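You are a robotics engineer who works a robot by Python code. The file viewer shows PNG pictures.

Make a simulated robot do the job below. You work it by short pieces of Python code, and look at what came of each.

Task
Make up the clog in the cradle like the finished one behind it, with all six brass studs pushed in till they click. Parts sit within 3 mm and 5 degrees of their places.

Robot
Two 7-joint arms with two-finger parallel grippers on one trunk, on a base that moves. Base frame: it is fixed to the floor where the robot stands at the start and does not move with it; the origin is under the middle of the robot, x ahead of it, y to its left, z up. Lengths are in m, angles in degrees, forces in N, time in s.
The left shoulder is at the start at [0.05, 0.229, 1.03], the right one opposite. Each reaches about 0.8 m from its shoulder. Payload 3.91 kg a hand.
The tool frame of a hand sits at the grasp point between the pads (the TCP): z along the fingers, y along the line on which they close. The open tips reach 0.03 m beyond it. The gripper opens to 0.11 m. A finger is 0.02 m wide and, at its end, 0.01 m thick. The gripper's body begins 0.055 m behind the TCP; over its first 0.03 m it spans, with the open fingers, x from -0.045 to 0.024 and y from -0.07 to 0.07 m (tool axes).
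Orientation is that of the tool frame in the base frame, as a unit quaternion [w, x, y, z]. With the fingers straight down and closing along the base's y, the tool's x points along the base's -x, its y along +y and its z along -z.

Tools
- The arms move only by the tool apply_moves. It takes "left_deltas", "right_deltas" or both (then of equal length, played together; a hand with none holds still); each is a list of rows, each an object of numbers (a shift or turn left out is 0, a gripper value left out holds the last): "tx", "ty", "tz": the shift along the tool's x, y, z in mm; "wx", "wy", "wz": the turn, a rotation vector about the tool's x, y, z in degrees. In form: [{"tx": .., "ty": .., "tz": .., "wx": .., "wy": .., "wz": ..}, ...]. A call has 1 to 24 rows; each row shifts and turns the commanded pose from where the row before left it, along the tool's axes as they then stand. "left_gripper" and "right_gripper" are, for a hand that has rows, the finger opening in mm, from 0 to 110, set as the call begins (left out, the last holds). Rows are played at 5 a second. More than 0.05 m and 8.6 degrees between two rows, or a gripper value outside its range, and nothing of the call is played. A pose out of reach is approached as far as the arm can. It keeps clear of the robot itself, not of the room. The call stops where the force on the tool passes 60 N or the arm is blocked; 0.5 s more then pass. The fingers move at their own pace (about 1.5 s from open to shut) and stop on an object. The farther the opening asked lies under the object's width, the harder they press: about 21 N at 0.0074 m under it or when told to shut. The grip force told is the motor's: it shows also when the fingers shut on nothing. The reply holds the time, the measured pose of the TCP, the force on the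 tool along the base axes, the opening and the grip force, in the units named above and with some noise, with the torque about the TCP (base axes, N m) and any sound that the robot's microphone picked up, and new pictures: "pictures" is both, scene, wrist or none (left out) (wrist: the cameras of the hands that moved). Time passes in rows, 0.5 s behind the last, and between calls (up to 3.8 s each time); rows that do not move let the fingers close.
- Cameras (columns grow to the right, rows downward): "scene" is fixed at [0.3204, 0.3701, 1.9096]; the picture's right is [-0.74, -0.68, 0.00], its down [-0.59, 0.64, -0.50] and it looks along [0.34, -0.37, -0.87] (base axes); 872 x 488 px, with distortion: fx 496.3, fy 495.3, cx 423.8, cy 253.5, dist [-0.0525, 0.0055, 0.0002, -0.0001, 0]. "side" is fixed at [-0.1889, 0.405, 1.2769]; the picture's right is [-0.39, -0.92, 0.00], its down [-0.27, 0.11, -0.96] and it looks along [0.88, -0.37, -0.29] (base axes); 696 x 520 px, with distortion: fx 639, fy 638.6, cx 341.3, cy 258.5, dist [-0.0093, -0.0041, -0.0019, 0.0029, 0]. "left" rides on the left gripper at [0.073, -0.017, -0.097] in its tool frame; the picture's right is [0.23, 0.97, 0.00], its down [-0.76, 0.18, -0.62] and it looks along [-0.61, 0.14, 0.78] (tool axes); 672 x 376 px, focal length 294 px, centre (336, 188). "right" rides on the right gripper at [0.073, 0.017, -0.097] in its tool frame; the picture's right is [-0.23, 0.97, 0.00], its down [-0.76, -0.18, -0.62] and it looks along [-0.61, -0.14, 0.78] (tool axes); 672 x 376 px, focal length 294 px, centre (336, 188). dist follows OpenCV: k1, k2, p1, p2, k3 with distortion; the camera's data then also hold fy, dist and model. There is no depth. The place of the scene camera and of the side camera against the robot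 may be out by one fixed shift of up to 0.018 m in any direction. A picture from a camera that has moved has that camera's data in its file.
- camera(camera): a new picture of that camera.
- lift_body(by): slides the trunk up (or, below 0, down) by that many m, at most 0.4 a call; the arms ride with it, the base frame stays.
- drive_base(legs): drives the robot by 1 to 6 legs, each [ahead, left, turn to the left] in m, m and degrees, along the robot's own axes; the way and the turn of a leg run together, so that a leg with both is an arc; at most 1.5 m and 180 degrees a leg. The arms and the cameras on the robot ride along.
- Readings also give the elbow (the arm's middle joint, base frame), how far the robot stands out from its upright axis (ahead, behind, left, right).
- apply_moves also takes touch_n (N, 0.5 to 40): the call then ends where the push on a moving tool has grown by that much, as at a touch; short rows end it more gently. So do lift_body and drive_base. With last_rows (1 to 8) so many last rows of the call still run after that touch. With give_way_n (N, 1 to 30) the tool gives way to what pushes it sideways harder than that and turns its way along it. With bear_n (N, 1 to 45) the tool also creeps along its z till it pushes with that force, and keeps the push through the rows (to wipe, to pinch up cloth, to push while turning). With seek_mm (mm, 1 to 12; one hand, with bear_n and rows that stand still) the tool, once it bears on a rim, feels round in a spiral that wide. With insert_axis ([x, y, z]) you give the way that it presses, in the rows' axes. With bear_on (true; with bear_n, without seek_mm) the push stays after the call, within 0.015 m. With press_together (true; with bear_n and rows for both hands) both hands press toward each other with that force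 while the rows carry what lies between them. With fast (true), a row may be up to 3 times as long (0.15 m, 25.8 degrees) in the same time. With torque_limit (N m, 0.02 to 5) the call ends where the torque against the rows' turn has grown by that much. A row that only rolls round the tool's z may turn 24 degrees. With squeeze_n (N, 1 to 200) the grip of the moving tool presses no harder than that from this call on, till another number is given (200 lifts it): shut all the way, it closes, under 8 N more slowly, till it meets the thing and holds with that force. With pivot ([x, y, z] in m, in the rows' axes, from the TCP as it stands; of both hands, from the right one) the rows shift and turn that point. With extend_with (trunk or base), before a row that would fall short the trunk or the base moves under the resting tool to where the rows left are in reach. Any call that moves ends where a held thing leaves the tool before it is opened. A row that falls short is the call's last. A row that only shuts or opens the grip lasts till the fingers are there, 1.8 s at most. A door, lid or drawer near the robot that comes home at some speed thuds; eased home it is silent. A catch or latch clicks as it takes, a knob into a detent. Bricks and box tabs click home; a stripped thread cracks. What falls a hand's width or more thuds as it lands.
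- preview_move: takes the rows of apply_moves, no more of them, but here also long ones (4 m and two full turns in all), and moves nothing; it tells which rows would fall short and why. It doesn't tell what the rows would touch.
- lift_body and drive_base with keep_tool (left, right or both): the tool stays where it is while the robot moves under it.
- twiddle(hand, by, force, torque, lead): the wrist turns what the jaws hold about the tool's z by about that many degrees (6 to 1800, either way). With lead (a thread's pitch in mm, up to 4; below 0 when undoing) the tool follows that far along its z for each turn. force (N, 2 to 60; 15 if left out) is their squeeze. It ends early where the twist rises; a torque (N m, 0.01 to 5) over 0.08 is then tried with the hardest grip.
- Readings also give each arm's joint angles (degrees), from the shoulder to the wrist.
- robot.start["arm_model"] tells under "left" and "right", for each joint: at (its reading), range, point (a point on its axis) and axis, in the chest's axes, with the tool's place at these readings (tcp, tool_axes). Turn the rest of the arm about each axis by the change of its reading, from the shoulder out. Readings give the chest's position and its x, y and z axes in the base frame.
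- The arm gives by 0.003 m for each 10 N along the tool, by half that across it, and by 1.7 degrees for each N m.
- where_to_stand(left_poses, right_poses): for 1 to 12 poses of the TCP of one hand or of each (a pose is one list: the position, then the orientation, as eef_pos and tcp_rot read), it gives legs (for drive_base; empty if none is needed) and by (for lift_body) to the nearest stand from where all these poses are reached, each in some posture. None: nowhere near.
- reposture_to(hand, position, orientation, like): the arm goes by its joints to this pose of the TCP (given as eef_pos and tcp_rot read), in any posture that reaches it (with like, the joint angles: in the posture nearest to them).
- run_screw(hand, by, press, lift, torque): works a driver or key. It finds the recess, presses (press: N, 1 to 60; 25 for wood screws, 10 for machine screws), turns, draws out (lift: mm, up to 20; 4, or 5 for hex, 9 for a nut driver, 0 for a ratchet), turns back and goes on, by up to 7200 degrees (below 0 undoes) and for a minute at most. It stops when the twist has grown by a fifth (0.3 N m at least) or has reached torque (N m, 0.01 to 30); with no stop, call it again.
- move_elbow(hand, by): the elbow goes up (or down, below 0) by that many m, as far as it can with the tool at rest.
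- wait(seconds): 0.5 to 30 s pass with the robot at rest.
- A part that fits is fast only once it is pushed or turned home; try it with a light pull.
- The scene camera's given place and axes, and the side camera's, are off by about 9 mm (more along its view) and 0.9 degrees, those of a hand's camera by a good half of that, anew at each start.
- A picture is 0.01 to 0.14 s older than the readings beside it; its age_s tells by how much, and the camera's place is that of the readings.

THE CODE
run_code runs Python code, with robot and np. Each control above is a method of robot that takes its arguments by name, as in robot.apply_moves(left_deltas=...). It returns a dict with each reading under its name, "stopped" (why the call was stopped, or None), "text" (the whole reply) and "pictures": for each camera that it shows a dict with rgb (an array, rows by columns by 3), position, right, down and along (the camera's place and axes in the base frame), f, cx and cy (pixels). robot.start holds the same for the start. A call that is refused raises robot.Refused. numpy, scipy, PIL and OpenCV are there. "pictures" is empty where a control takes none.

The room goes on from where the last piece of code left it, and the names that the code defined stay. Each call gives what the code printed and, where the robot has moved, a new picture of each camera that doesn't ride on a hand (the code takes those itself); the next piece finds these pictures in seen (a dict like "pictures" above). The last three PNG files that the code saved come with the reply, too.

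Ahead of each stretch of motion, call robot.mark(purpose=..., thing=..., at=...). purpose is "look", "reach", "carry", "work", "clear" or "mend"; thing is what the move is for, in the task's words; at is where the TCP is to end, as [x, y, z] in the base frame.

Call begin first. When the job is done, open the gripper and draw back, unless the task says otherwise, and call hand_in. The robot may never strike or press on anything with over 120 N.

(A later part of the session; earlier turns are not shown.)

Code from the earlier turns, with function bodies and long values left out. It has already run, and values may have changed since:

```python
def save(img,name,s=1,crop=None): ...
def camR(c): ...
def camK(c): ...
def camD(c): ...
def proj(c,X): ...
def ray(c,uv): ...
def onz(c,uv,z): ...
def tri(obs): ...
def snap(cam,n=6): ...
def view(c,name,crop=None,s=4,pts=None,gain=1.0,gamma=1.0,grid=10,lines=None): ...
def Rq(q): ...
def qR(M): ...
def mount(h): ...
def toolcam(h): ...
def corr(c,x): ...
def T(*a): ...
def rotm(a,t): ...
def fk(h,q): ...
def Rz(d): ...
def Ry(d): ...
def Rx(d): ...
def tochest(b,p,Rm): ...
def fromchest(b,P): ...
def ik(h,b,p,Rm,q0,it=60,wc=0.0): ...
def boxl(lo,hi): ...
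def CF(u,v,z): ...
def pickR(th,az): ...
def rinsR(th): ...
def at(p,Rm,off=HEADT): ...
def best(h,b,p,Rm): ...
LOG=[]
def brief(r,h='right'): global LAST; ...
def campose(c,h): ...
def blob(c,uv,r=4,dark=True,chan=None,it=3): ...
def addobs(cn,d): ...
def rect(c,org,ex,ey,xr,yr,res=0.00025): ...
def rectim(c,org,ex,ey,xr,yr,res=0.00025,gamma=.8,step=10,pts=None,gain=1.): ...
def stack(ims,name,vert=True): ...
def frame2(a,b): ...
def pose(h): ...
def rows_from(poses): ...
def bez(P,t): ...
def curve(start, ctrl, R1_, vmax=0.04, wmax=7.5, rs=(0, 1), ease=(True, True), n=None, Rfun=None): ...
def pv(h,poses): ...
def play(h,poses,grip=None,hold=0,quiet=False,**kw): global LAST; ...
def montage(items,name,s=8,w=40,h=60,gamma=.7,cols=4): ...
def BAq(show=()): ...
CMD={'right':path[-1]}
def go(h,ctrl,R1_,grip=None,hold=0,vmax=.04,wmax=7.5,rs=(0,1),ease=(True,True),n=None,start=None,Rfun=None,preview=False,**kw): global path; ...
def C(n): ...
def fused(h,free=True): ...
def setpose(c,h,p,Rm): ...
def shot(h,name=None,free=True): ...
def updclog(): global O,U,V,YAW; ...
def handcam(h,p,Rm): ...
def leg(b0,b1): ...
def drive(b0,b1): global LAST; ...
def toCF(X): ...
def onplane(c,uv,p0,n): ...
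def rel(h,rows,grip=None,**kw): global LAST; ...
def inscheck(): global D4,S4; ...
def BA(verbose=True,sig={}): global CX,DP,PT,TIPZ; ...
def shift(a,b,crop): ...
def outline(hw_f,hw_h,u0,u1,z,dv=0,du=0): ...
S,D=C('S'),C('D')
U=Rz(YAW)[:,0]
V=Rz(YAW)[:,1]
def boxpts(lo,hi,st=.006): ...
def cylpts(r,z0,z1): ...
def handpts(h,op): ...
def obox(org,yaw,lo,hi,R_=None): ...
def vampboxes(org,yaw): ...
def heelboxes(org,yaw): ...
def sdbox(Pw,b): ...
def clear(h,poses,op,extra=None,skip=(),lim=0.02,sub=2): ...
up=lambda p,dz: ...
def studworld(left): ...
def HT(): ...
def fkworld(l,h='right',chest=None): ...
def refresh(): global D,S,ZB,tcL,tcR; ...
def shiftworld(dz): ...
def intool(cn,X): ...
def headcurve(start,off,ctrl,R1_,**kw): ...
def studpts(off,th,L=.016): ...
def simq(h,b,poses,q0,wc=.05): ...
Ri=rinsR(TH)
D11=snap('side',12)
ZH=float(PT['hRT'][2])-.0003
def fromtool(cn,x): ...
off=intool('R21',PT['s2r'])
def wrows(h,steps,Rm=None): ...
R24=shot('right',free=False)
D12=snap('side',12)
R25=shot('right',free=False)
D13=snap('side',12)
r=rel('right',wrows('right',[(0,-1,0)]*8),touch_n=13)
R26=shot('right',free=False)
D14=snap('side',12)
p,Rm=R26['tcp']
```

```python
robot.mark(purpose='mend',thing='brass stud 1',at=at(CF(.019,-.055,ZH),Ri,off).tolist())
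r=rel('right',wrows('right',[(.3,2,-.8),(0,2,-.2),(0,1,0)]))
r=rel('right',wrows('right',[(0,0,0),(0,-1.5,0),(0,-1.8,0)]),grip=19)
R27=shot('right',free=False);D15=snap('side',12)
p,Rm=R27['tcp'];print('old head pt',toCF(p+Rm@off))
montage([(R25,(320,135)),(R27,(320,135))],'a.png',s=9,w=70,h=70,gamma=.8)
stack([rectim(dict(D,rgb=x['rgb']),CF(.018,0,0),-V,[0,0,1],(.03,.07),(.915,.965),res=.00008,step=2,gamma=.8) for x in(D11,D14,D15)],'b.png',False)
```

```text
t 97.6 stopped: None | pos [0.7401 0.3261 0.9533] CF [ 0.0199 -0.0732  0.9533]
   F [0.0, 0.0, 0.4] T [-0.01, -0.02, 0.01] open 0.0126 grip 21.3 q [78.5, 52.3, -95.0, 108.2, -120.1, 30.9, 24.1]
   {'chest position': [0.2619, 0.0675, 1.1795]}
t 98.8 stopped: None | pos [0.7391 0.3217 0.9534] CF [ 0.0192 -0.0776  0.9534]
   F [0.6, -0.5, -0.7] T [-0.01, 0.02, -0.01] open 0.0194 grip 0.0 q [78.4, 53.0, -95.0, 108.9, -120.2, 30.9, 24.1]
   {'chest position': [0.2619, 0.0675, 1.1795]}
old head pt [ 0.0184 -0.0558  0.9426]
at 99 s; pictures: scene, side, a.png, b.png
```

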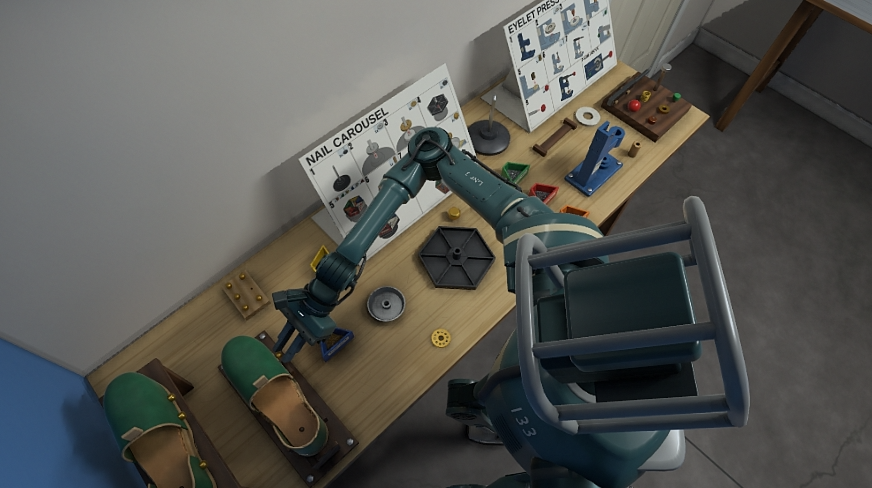

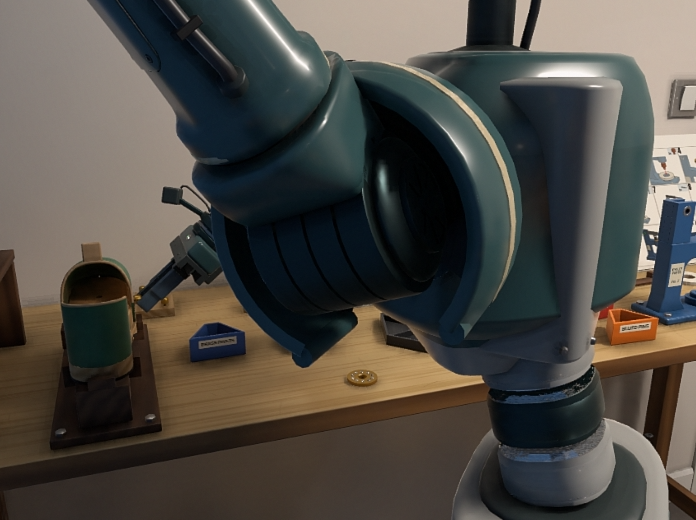

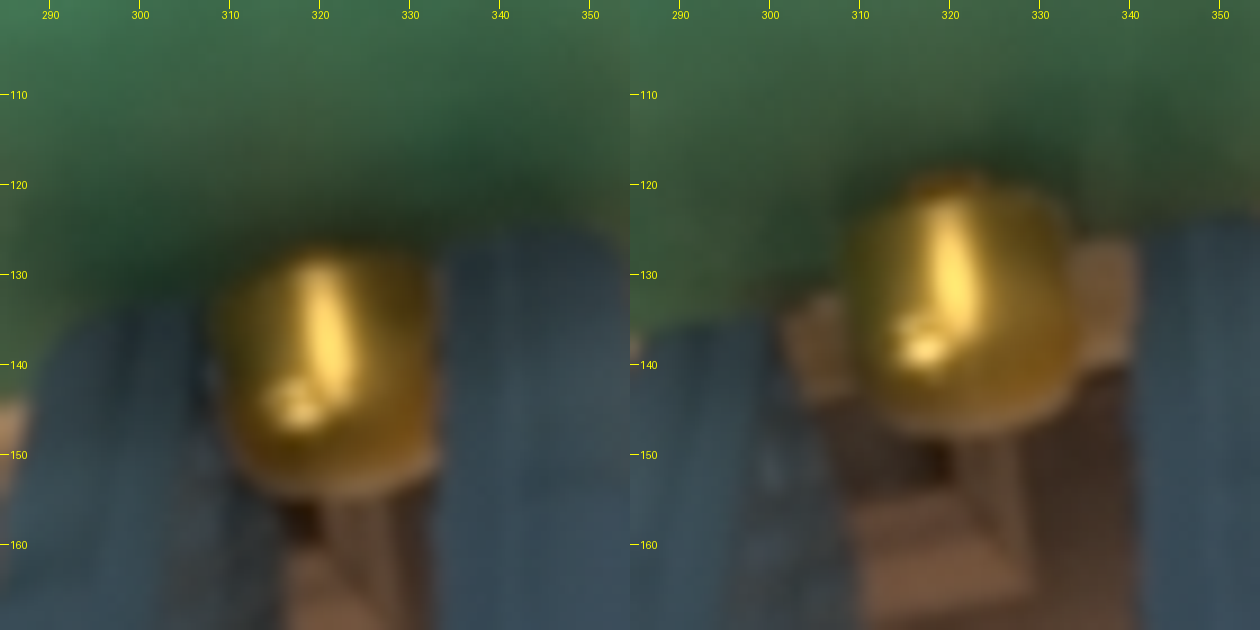

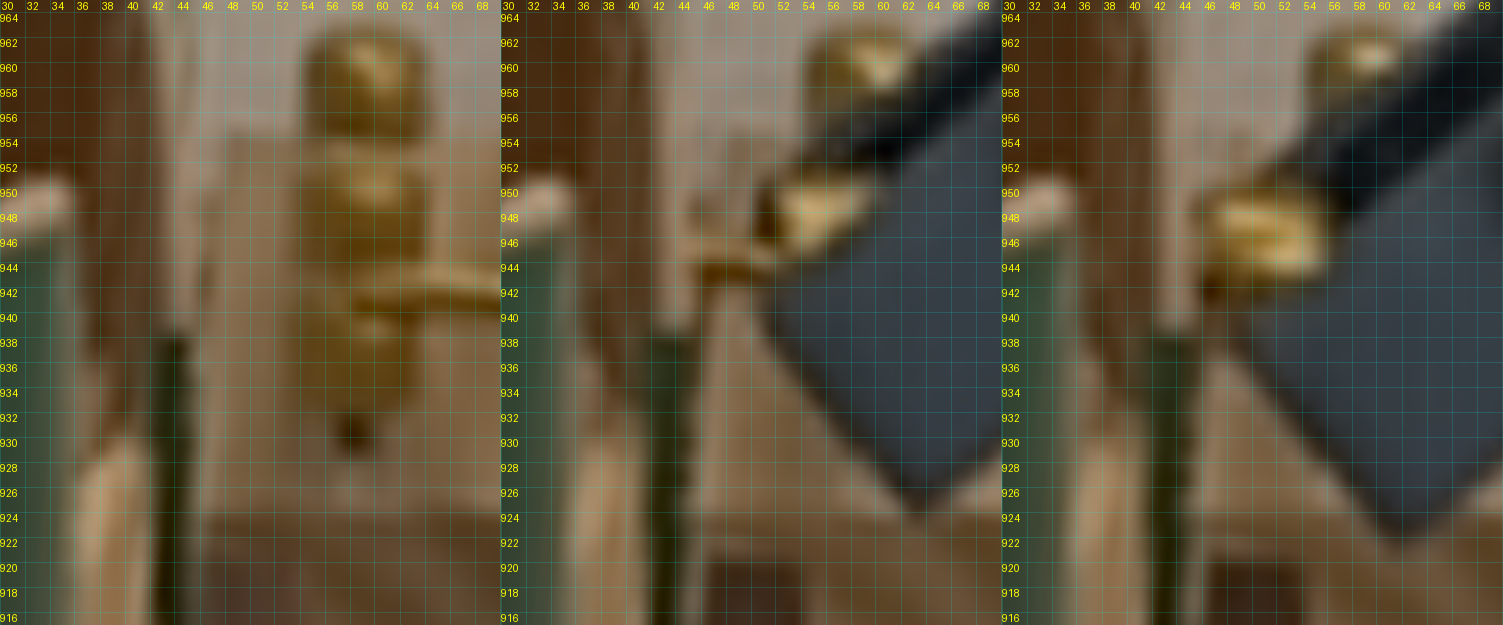

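```python
import inspect
print(LAST['text'])
c=shot('right',None,False)
view(c,'a.png',(220,40,440,200),s=5,grid=20)
view(c,'b.png',s=1.6,grid=50)
s_=snap('side');view(s_,'c.png',s=1.6,grid=50)
```

```text
clock: 98.8
left_eef_pos: [0.3633, 0.5773, 1.3628]
left_tcp_rot: [-0.001, -0.354, 0.935, 0.0]
left_force: [-0.1, 0.1, 1.0]
left_torque: [-0.01, 0.02, -0.02]
left_opening: 0.1101
left_finger_force: 0.0
left_joint angles: [-20.0, 146.0, 42.0, 67.7, 137.8, -112.7, 19.1]
left_elbow: [0.1177, 0.4611, 1.4276]
right_eef_pos: [0.7391, 0.3219, 0.9537]
right_tcp_rot: [-0.288, 0.659, 0.622, 0.309]
right_force: [0.6, -0.5, -0.7]
right_torque: [-0.01, 0.02, -0.01]
right_opening: 0.0194
right_finger_force: 0.0
right_joint angles: [78.4, 53.0, -95.0, 108.9, -120.2, 30.9, 24.1]
right_elbow: [0.7538, -0.1179, 1.137]
right joints allow a turn about the tool's z of: [210.0, -260.0]
trunk travel left (down, up): [-0.4, 0.103]
robot x, y, heading: [0.2637, 0.0658, 41.4]
stands out: [0.561, 0.295, 0.463, 0.528]
chest position: [0.2619, 0.0675, 1.1795]
chest axes: [[0.7494, 0.6621, 0.0], [-0.6621, 0.7494, 0.0], [0.0, 0.0, 1.0]]
at 99 s; pictures: a.png, b.png, c.png
```

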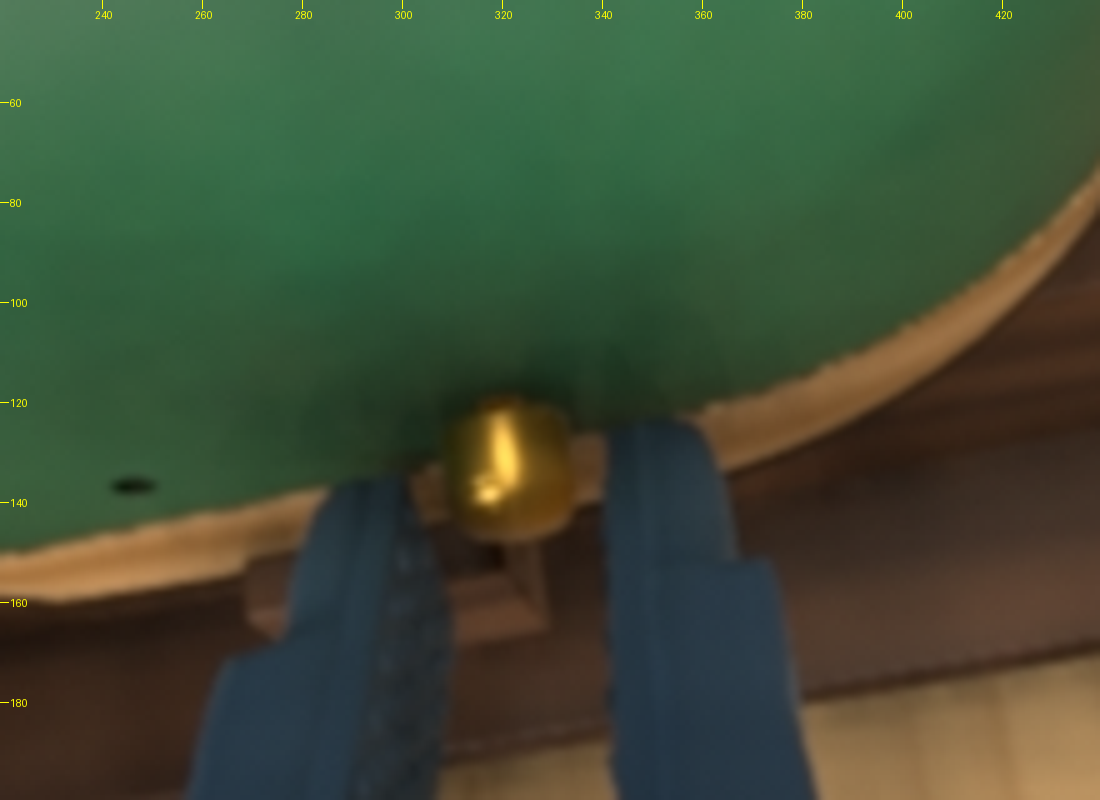

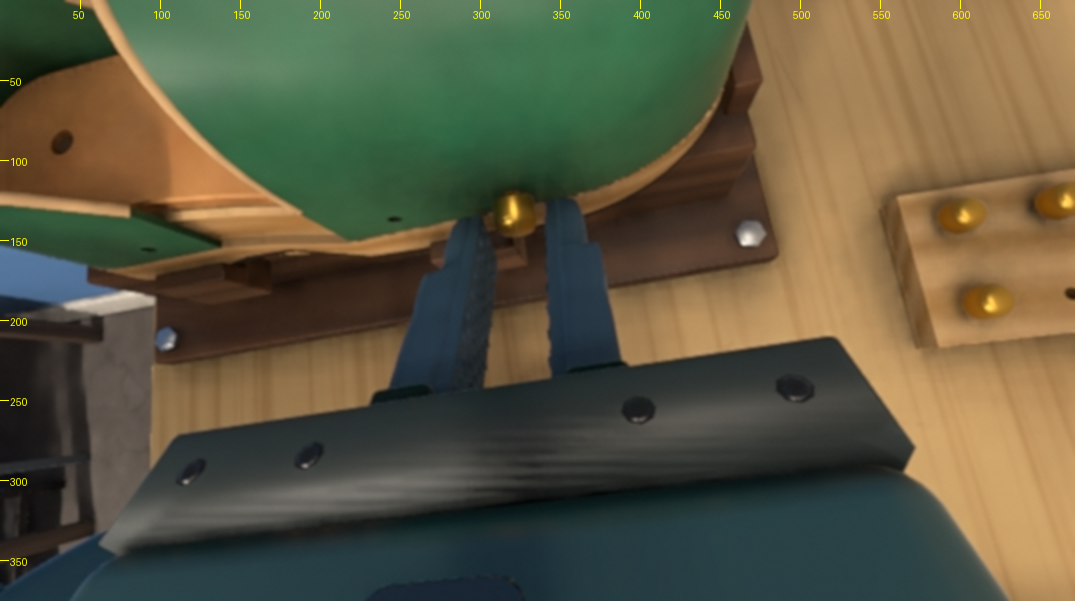

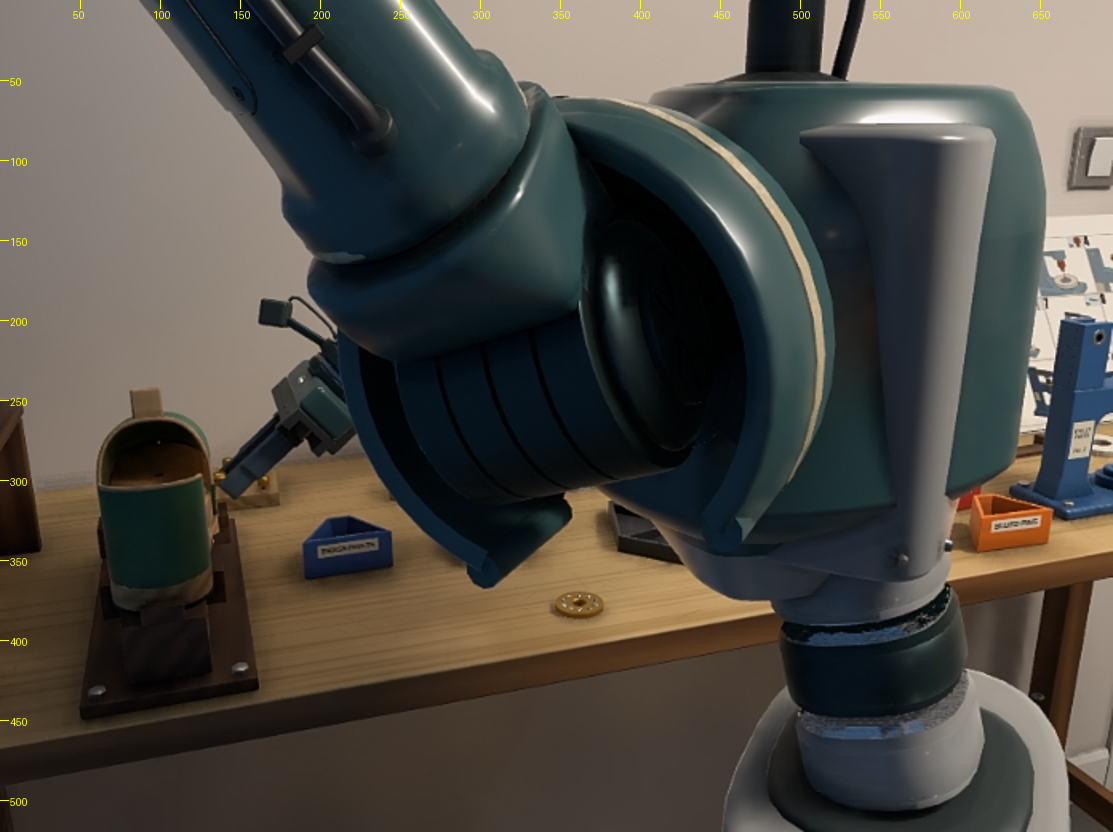

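```python
s_=snap('side',12)
view(s_,'a.png',(110,260,190,340),s=12,grid=10,gamma=.7)
im=rectim(dict(D,rgb=s_['rgb']),CF(0.0187,0,0),-V,[0,0,1],(0.02,0.09),(0.91,0.98),res=0.0001,step=5,gamma=.7);im.save('b.png')
for l in LOG[-8:]:
    print({k:l[k] for k in l if k in('clock','stopped','right_force','right_eef_pos','right_opening','right_finger_force','right_torque')})
```

```text
{'stopped': None, 'clock': 82.0, 'right_eef_pos': [0.9328, 0.284, 0.8967], 'right_force': [0.9, -1.2, -0.2], 'right_torque': [0.02, -0.02, 0.03], 'right_opening': 0.0259, 'right_finger_force': 0.1}
{'stopped': None, 'clock': 83.3, 'right_eef_pos': [0.9327, 0.2838, 0.8969], 'right_force': [-0.3, -0.1, -0.6], 'right_torque': [-0.02, 0.02, -0.03], 'right_opening': 0.0126, 'right_finger_force': 21.2}
{'stopped': None, 'clock': 88.3, 'right_eef_pos': [0.7363, 0.3, 0.9538], 'right_force': [0.9, 0.3, -0.8], 'right_torque': [-0.02, -0.01, -0.01], 'right_opening': 0.0126, 'right_finger_force': 21.2}
{'stopped': "stopped in row 15 (right hand): the force on the tool changed by as much as was asked; the commanded pose now lies on the row's line, as far along as the tool got", 'clock': 92.2, 'right_eef_pos': [0.7401, 0.3261, 0.9547], 'right_force': [-0.2, -1.6, -0.1], 'right_torque': [-0.05, 0.02, 0.03], 'right_opening': 0.0126, 'right_finger_force': 21.0}
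{'stopped': "stopped in row 9 (right hand): the force on the tool changed by as much as was asked; the commanded pose now lies on the row's line, as far along as the tool got", 'clock': 94.7, 'right_eef_pos': [0.7402, 0.3264, 0.9546], 'right_force': [-1.0, -8.1, 0.8], 'right_torque': [-0.1, 0.03, 0.03], 'right_opening': 0.0126, 'right_finger_force': 20.5}
{'stopped': None, 'clock': 96.7, 'right_eef_pos': [0.7392, 0.3203, 0.9557], 'right_force': [-0.4, 0.1, 0.3], 'right_torque': [0.0, 0.03, 0.0], 'right_opening': 0.0126, 'right_finger_force': 21.8}
{'stopped': None, 'clock': 97.6, 'right_eef_pos': [0.7397, 0.3262, 0.9537], 'right_force': [0.0, 0.0, 0.4], 'right_torque': [-0.01, -0.02, 0.01], 'right_opening': 0.0126, 'right_finger_force': 21.3}
{'stopped': None, 'clock': 98.8, 'right_eef_pos': [0.7391, 0.3219, 0.9537], 'right_force': [0.6, -0.5, -0.7], 'right_torque': [-0.01, 0.02, -0.01], 'right_opening': 0.0194, 'right_finger_force': 0.0}
at 99 s; pictures: a.png, b.png
```

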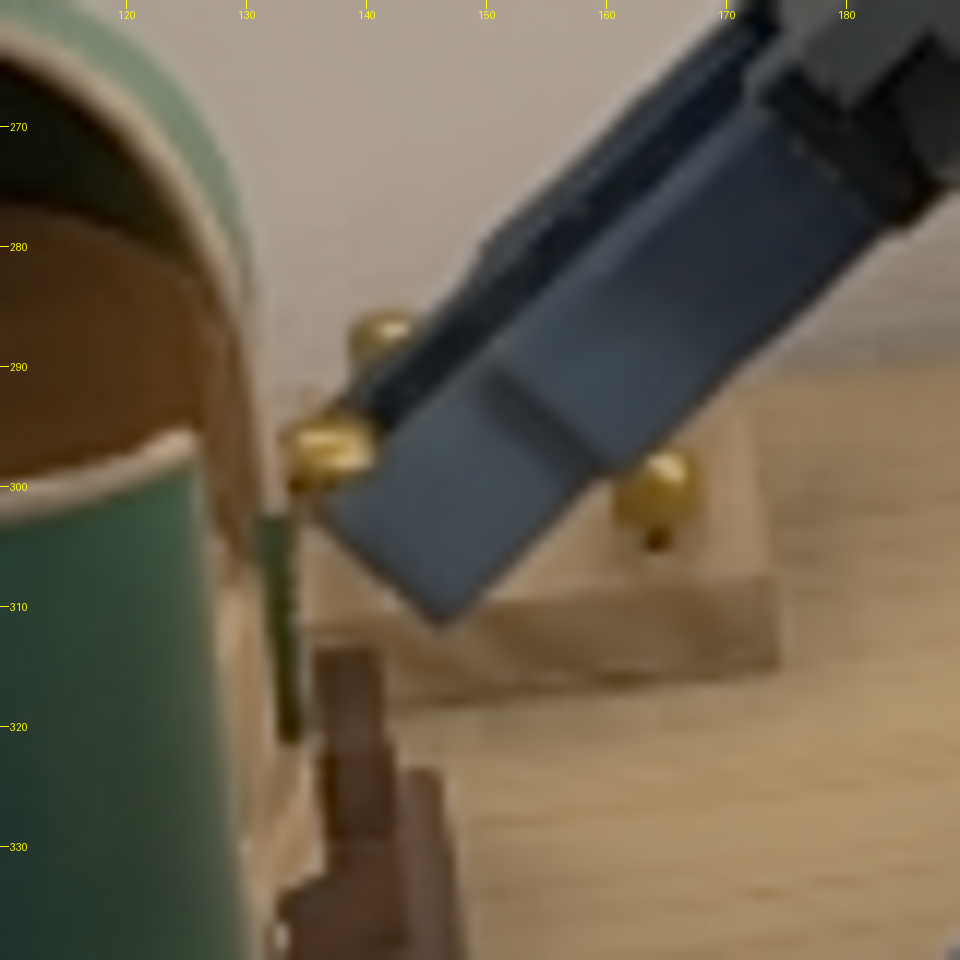

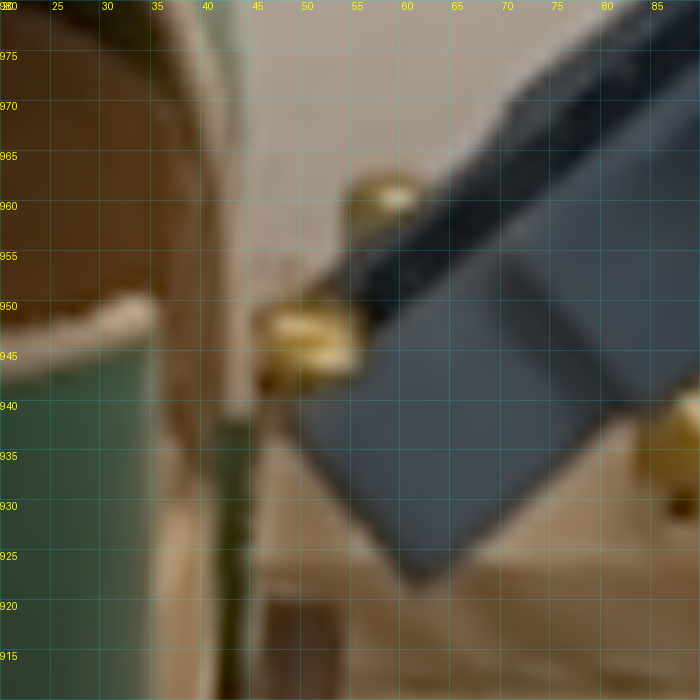

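```python
CMD['right']=(fused('right',False)[0],Ri)
robot.mark(purpose='work',thing='brass stud, front right',at=[round(float(x),4) for x in CMD['right'][0]+V*0.003])
r=rel('right',[dict(tx=0)],grip=0)
print([l for l in r['text'].split('\n') if 'sound' in l or 'click' in l])
r=rel('right',wrows('right',[(0,1.0,0)]*14),touch_n=28)
print(r['text'])
c=shot('right',None,False)
view(c,'a.png',(220,40,440,200),s=5,grid=20)
s_=snap('side',12)
im=rectim(dict(D,rgb=s_['rgb']),CF(0.0187,0,0),-V,[0,0,1],(0.02,0.09),(0.91,0.98),res=0.0001,step=5,gamma=.7);im.save('b.png')
```

```text
t 99.8 stopped: None | pos [0.7391 0.3216 0.9534] CF [ 0.0192 -0.0777  0.9534]
   F [-0.4, 0.6, -0.5] T [0.0, -0.01, -0.03] open 0.0123 grip 20.5 q [78.4, 53.0, -95.0, 108.9, -120.2, 30.9, 24.1]
   {'chest position': [0.2619, 0.0675, 1.1795]}
[]
t 102.8 stopped: None | pos [0.74   0.3257 0.9548] CF [ 0.0198 -0.0736  0.9548]
   F [-5.3, -21.6, 2.5] T [-0.17, 0.05, 0.13] open 0.0123 grip 21.5 q [78.7, 51.5, -94.9, 107.5, -119.1, 31.9, 23.6]
   {'chest position': [0.2611, 0.0652, 1.1798], 'heard': 'snap'}
clock: 102.8
left_eef_pos: [0.3645, 0.5752, 1.3649]
left_tcp_rot: [0.001, -0.354, 0.935, 0.002]
left_force: [0.5, -0.2, 0.2]
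left_torque: [-0.03, 0.02, 0.0]
left_opening: 0.1101
left_finger_force: 0.0
left_joint angles: [-19.9, 146.0, 42.0, 67.7, 137.8, -112.7, 19.1]
left_elbow: [0.1177, 0.4611, 1.4276]
right_eef_pos: [0.739, 0.3256, 0.9551]
right_tcp_rot: [-0.285, 0.662, 0.622, 0.306]
right_force: [-5.3, -21.6, 2.5]
right_torque: [-0.17, 0.05, 0.13]
right_opening: 0.0123
right_finger_force: 21.5
right_joint angles: [78.7, 51.5, -94.9, 107.5, -119.1, 31.9, 23.6]
right_elbow: [0.7555, -0.1078, 1.1364]
right joints allow a turn about the tool's z of: [210.0, -260.0]
trunk travel left (down, up): [-0.4, 0.103]
robot x, y, heading: [0.2636, 0.0656, 41.3]
stands out: [0.562, 0.295, 0.461, 0.524]
chest position: [0.2611, 0.0652, 1.1798]
chest axes: [[0.7497, 0.6618, 0.0023], [-0.6618, 0.7497, 0.0013], [-0.0008, -0.0025, 1.0]]
heard: snap
at 103 s; pictures: scene, side, a.png, b.png
```

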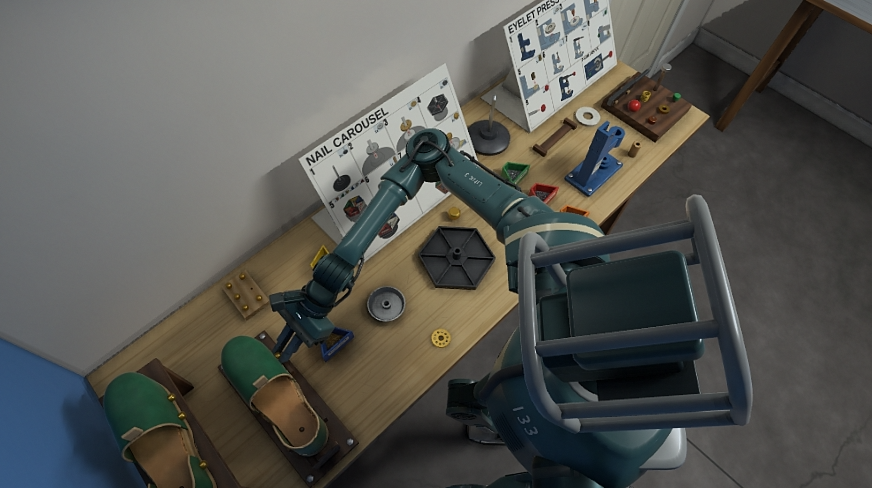

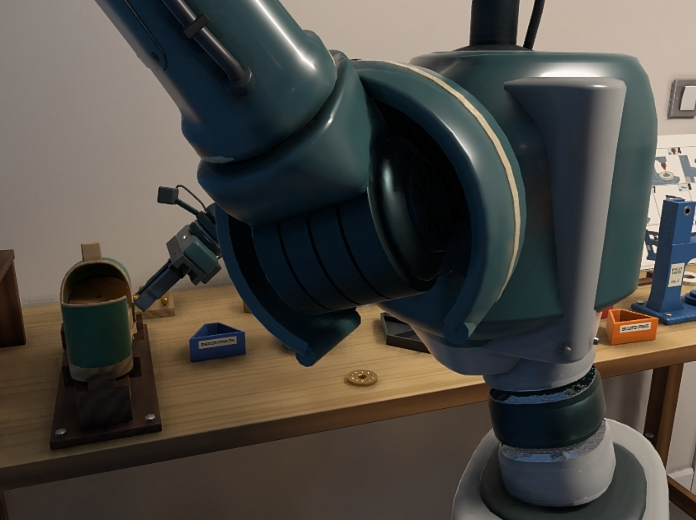

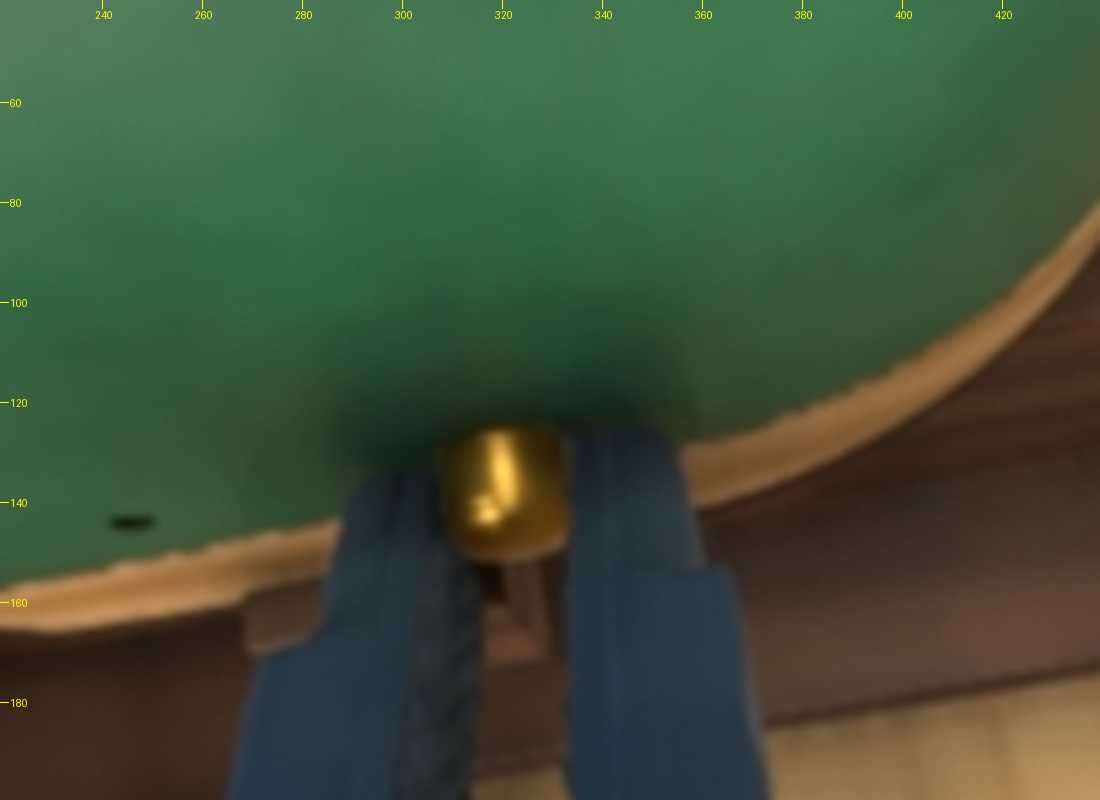

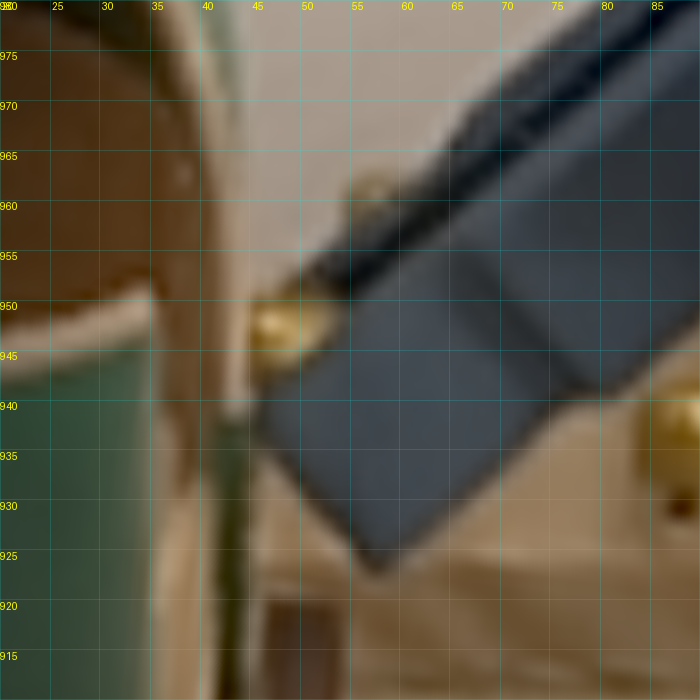

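```python
r=rel('right',wrows('right',[(0,-3,0)]*3+[(0,-2,0),(0,-1.5,0),(0,-1,0)])+[dict(tx=0)]*2)
c=shot('right',None,False)
view(c,'a.png',(220,40,440,200),s=5,grid=20)
s_=snap('side',12)
im=rectim(dict(D,rgb=s_['rgb']),CF(0.0187,0,0),-V,[0,0,1],(0.02,0.09),(0.91,0.98),res=0.0001,step=5,gamma=.7);im.save('b.png')
```

```text
t 104.5 stopped: None | pos [0.7408 0.3204 0.9536] CF [ 0.021  -0.0789  0.9536]
   F [-0.4, -0.3, -0.2] T [0.01, 0.02, -0.01] open 0.0123 grip 21.1 q [77.8, 53.1, -94.3, 109.1, -120.9, 31.4, 24.4]
   {'chest position': [0.2623, 0.0676, 1.1799], 'heard': 'pop'}
at 105 s; pictures: scene, side, a.png, b.png
```

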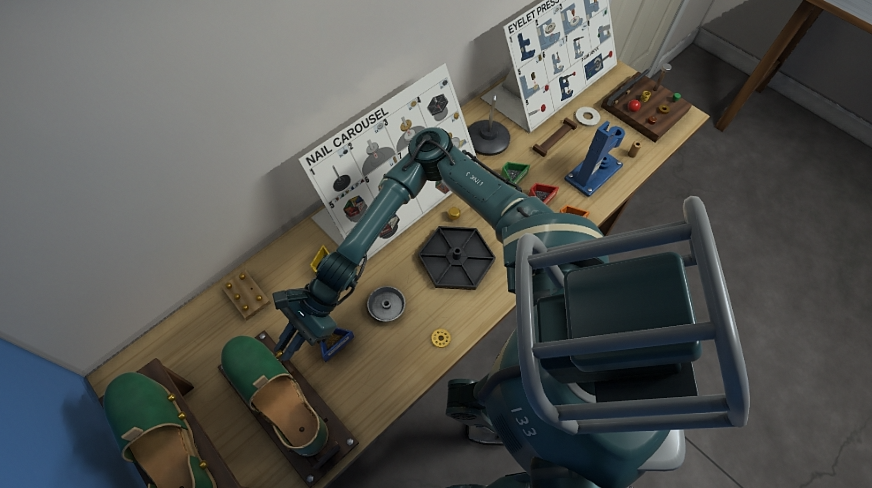

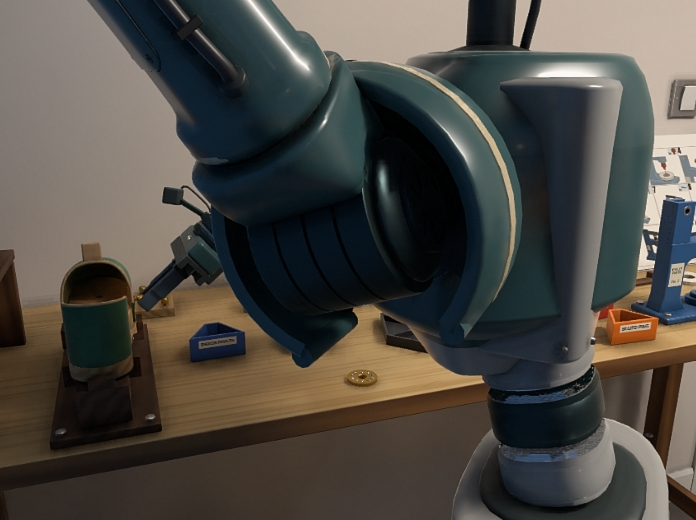

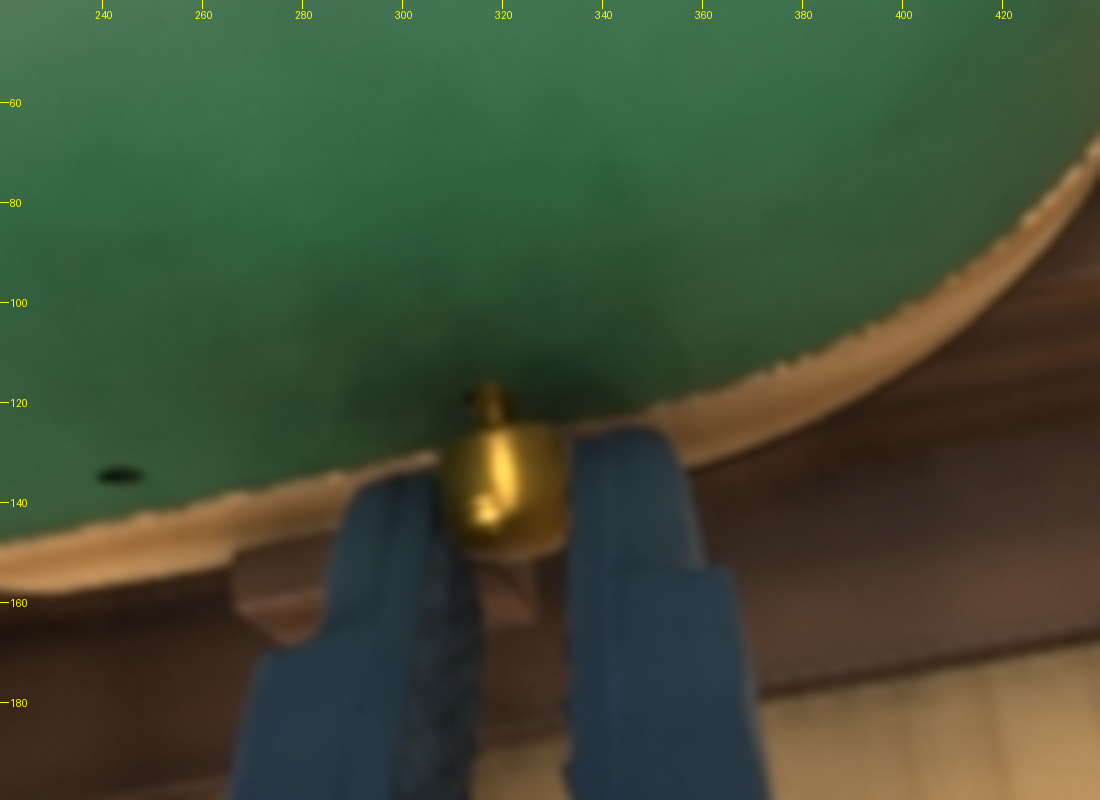

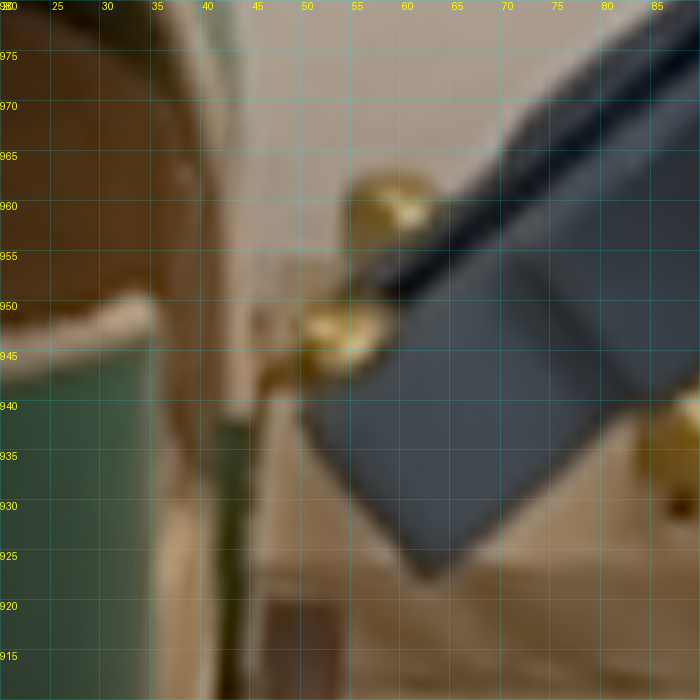

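```python
print([(l['clock'],l['heard']) for l in LOG if 'heard' in l])
robot.mark(purpose='mend',thing='brass stud, front right',at=[round(float(x),4) for x in fused('right',False)[0]+V*0.005])
r=rel('right',wrows('right',[(-0.5,2,0),(-0.4,2,0)]+[(0,1.0,0)]*9),touch_n=11)
c=shot('right',None,False)
view(c,'a.png',(220,40,440,200),s=5,grid=20)
s_=snap('side',12)
im=rectim(dict(D,rgb=s_['rgb']),CF(0.0187,0,0),-V,[0,0,1],(0.02,0.09),(0.91,0.98),res=0.0001,step=5,gamma=.7);im.save('b.png')
```

```text
[(102.8, 'snap'), (104.5, 'pop')]
t 106.8 stopped: stopped in row 9 (right hand): the force on the tool changed by as much as was asked; the commanded pose now lies on the row's line, as far along as the tool got | pos [0.7398 0.3255 0.9545] CF [ 0.0197 -0.0738  0.9545]
   F [-0.3, -4.7, 1.8] T [-0.03, 0.03, 0.05] open 0.0123 grip 21.0 q [77.7, 52.0, -94.0, 108.1, -120.5, 31.8, 24.2]
   {'chest position': [0.2621, 0.0671, 1.18], 'heard': 'snap'}
at 107 s; pictures: scene, side, a.png, b.png
```

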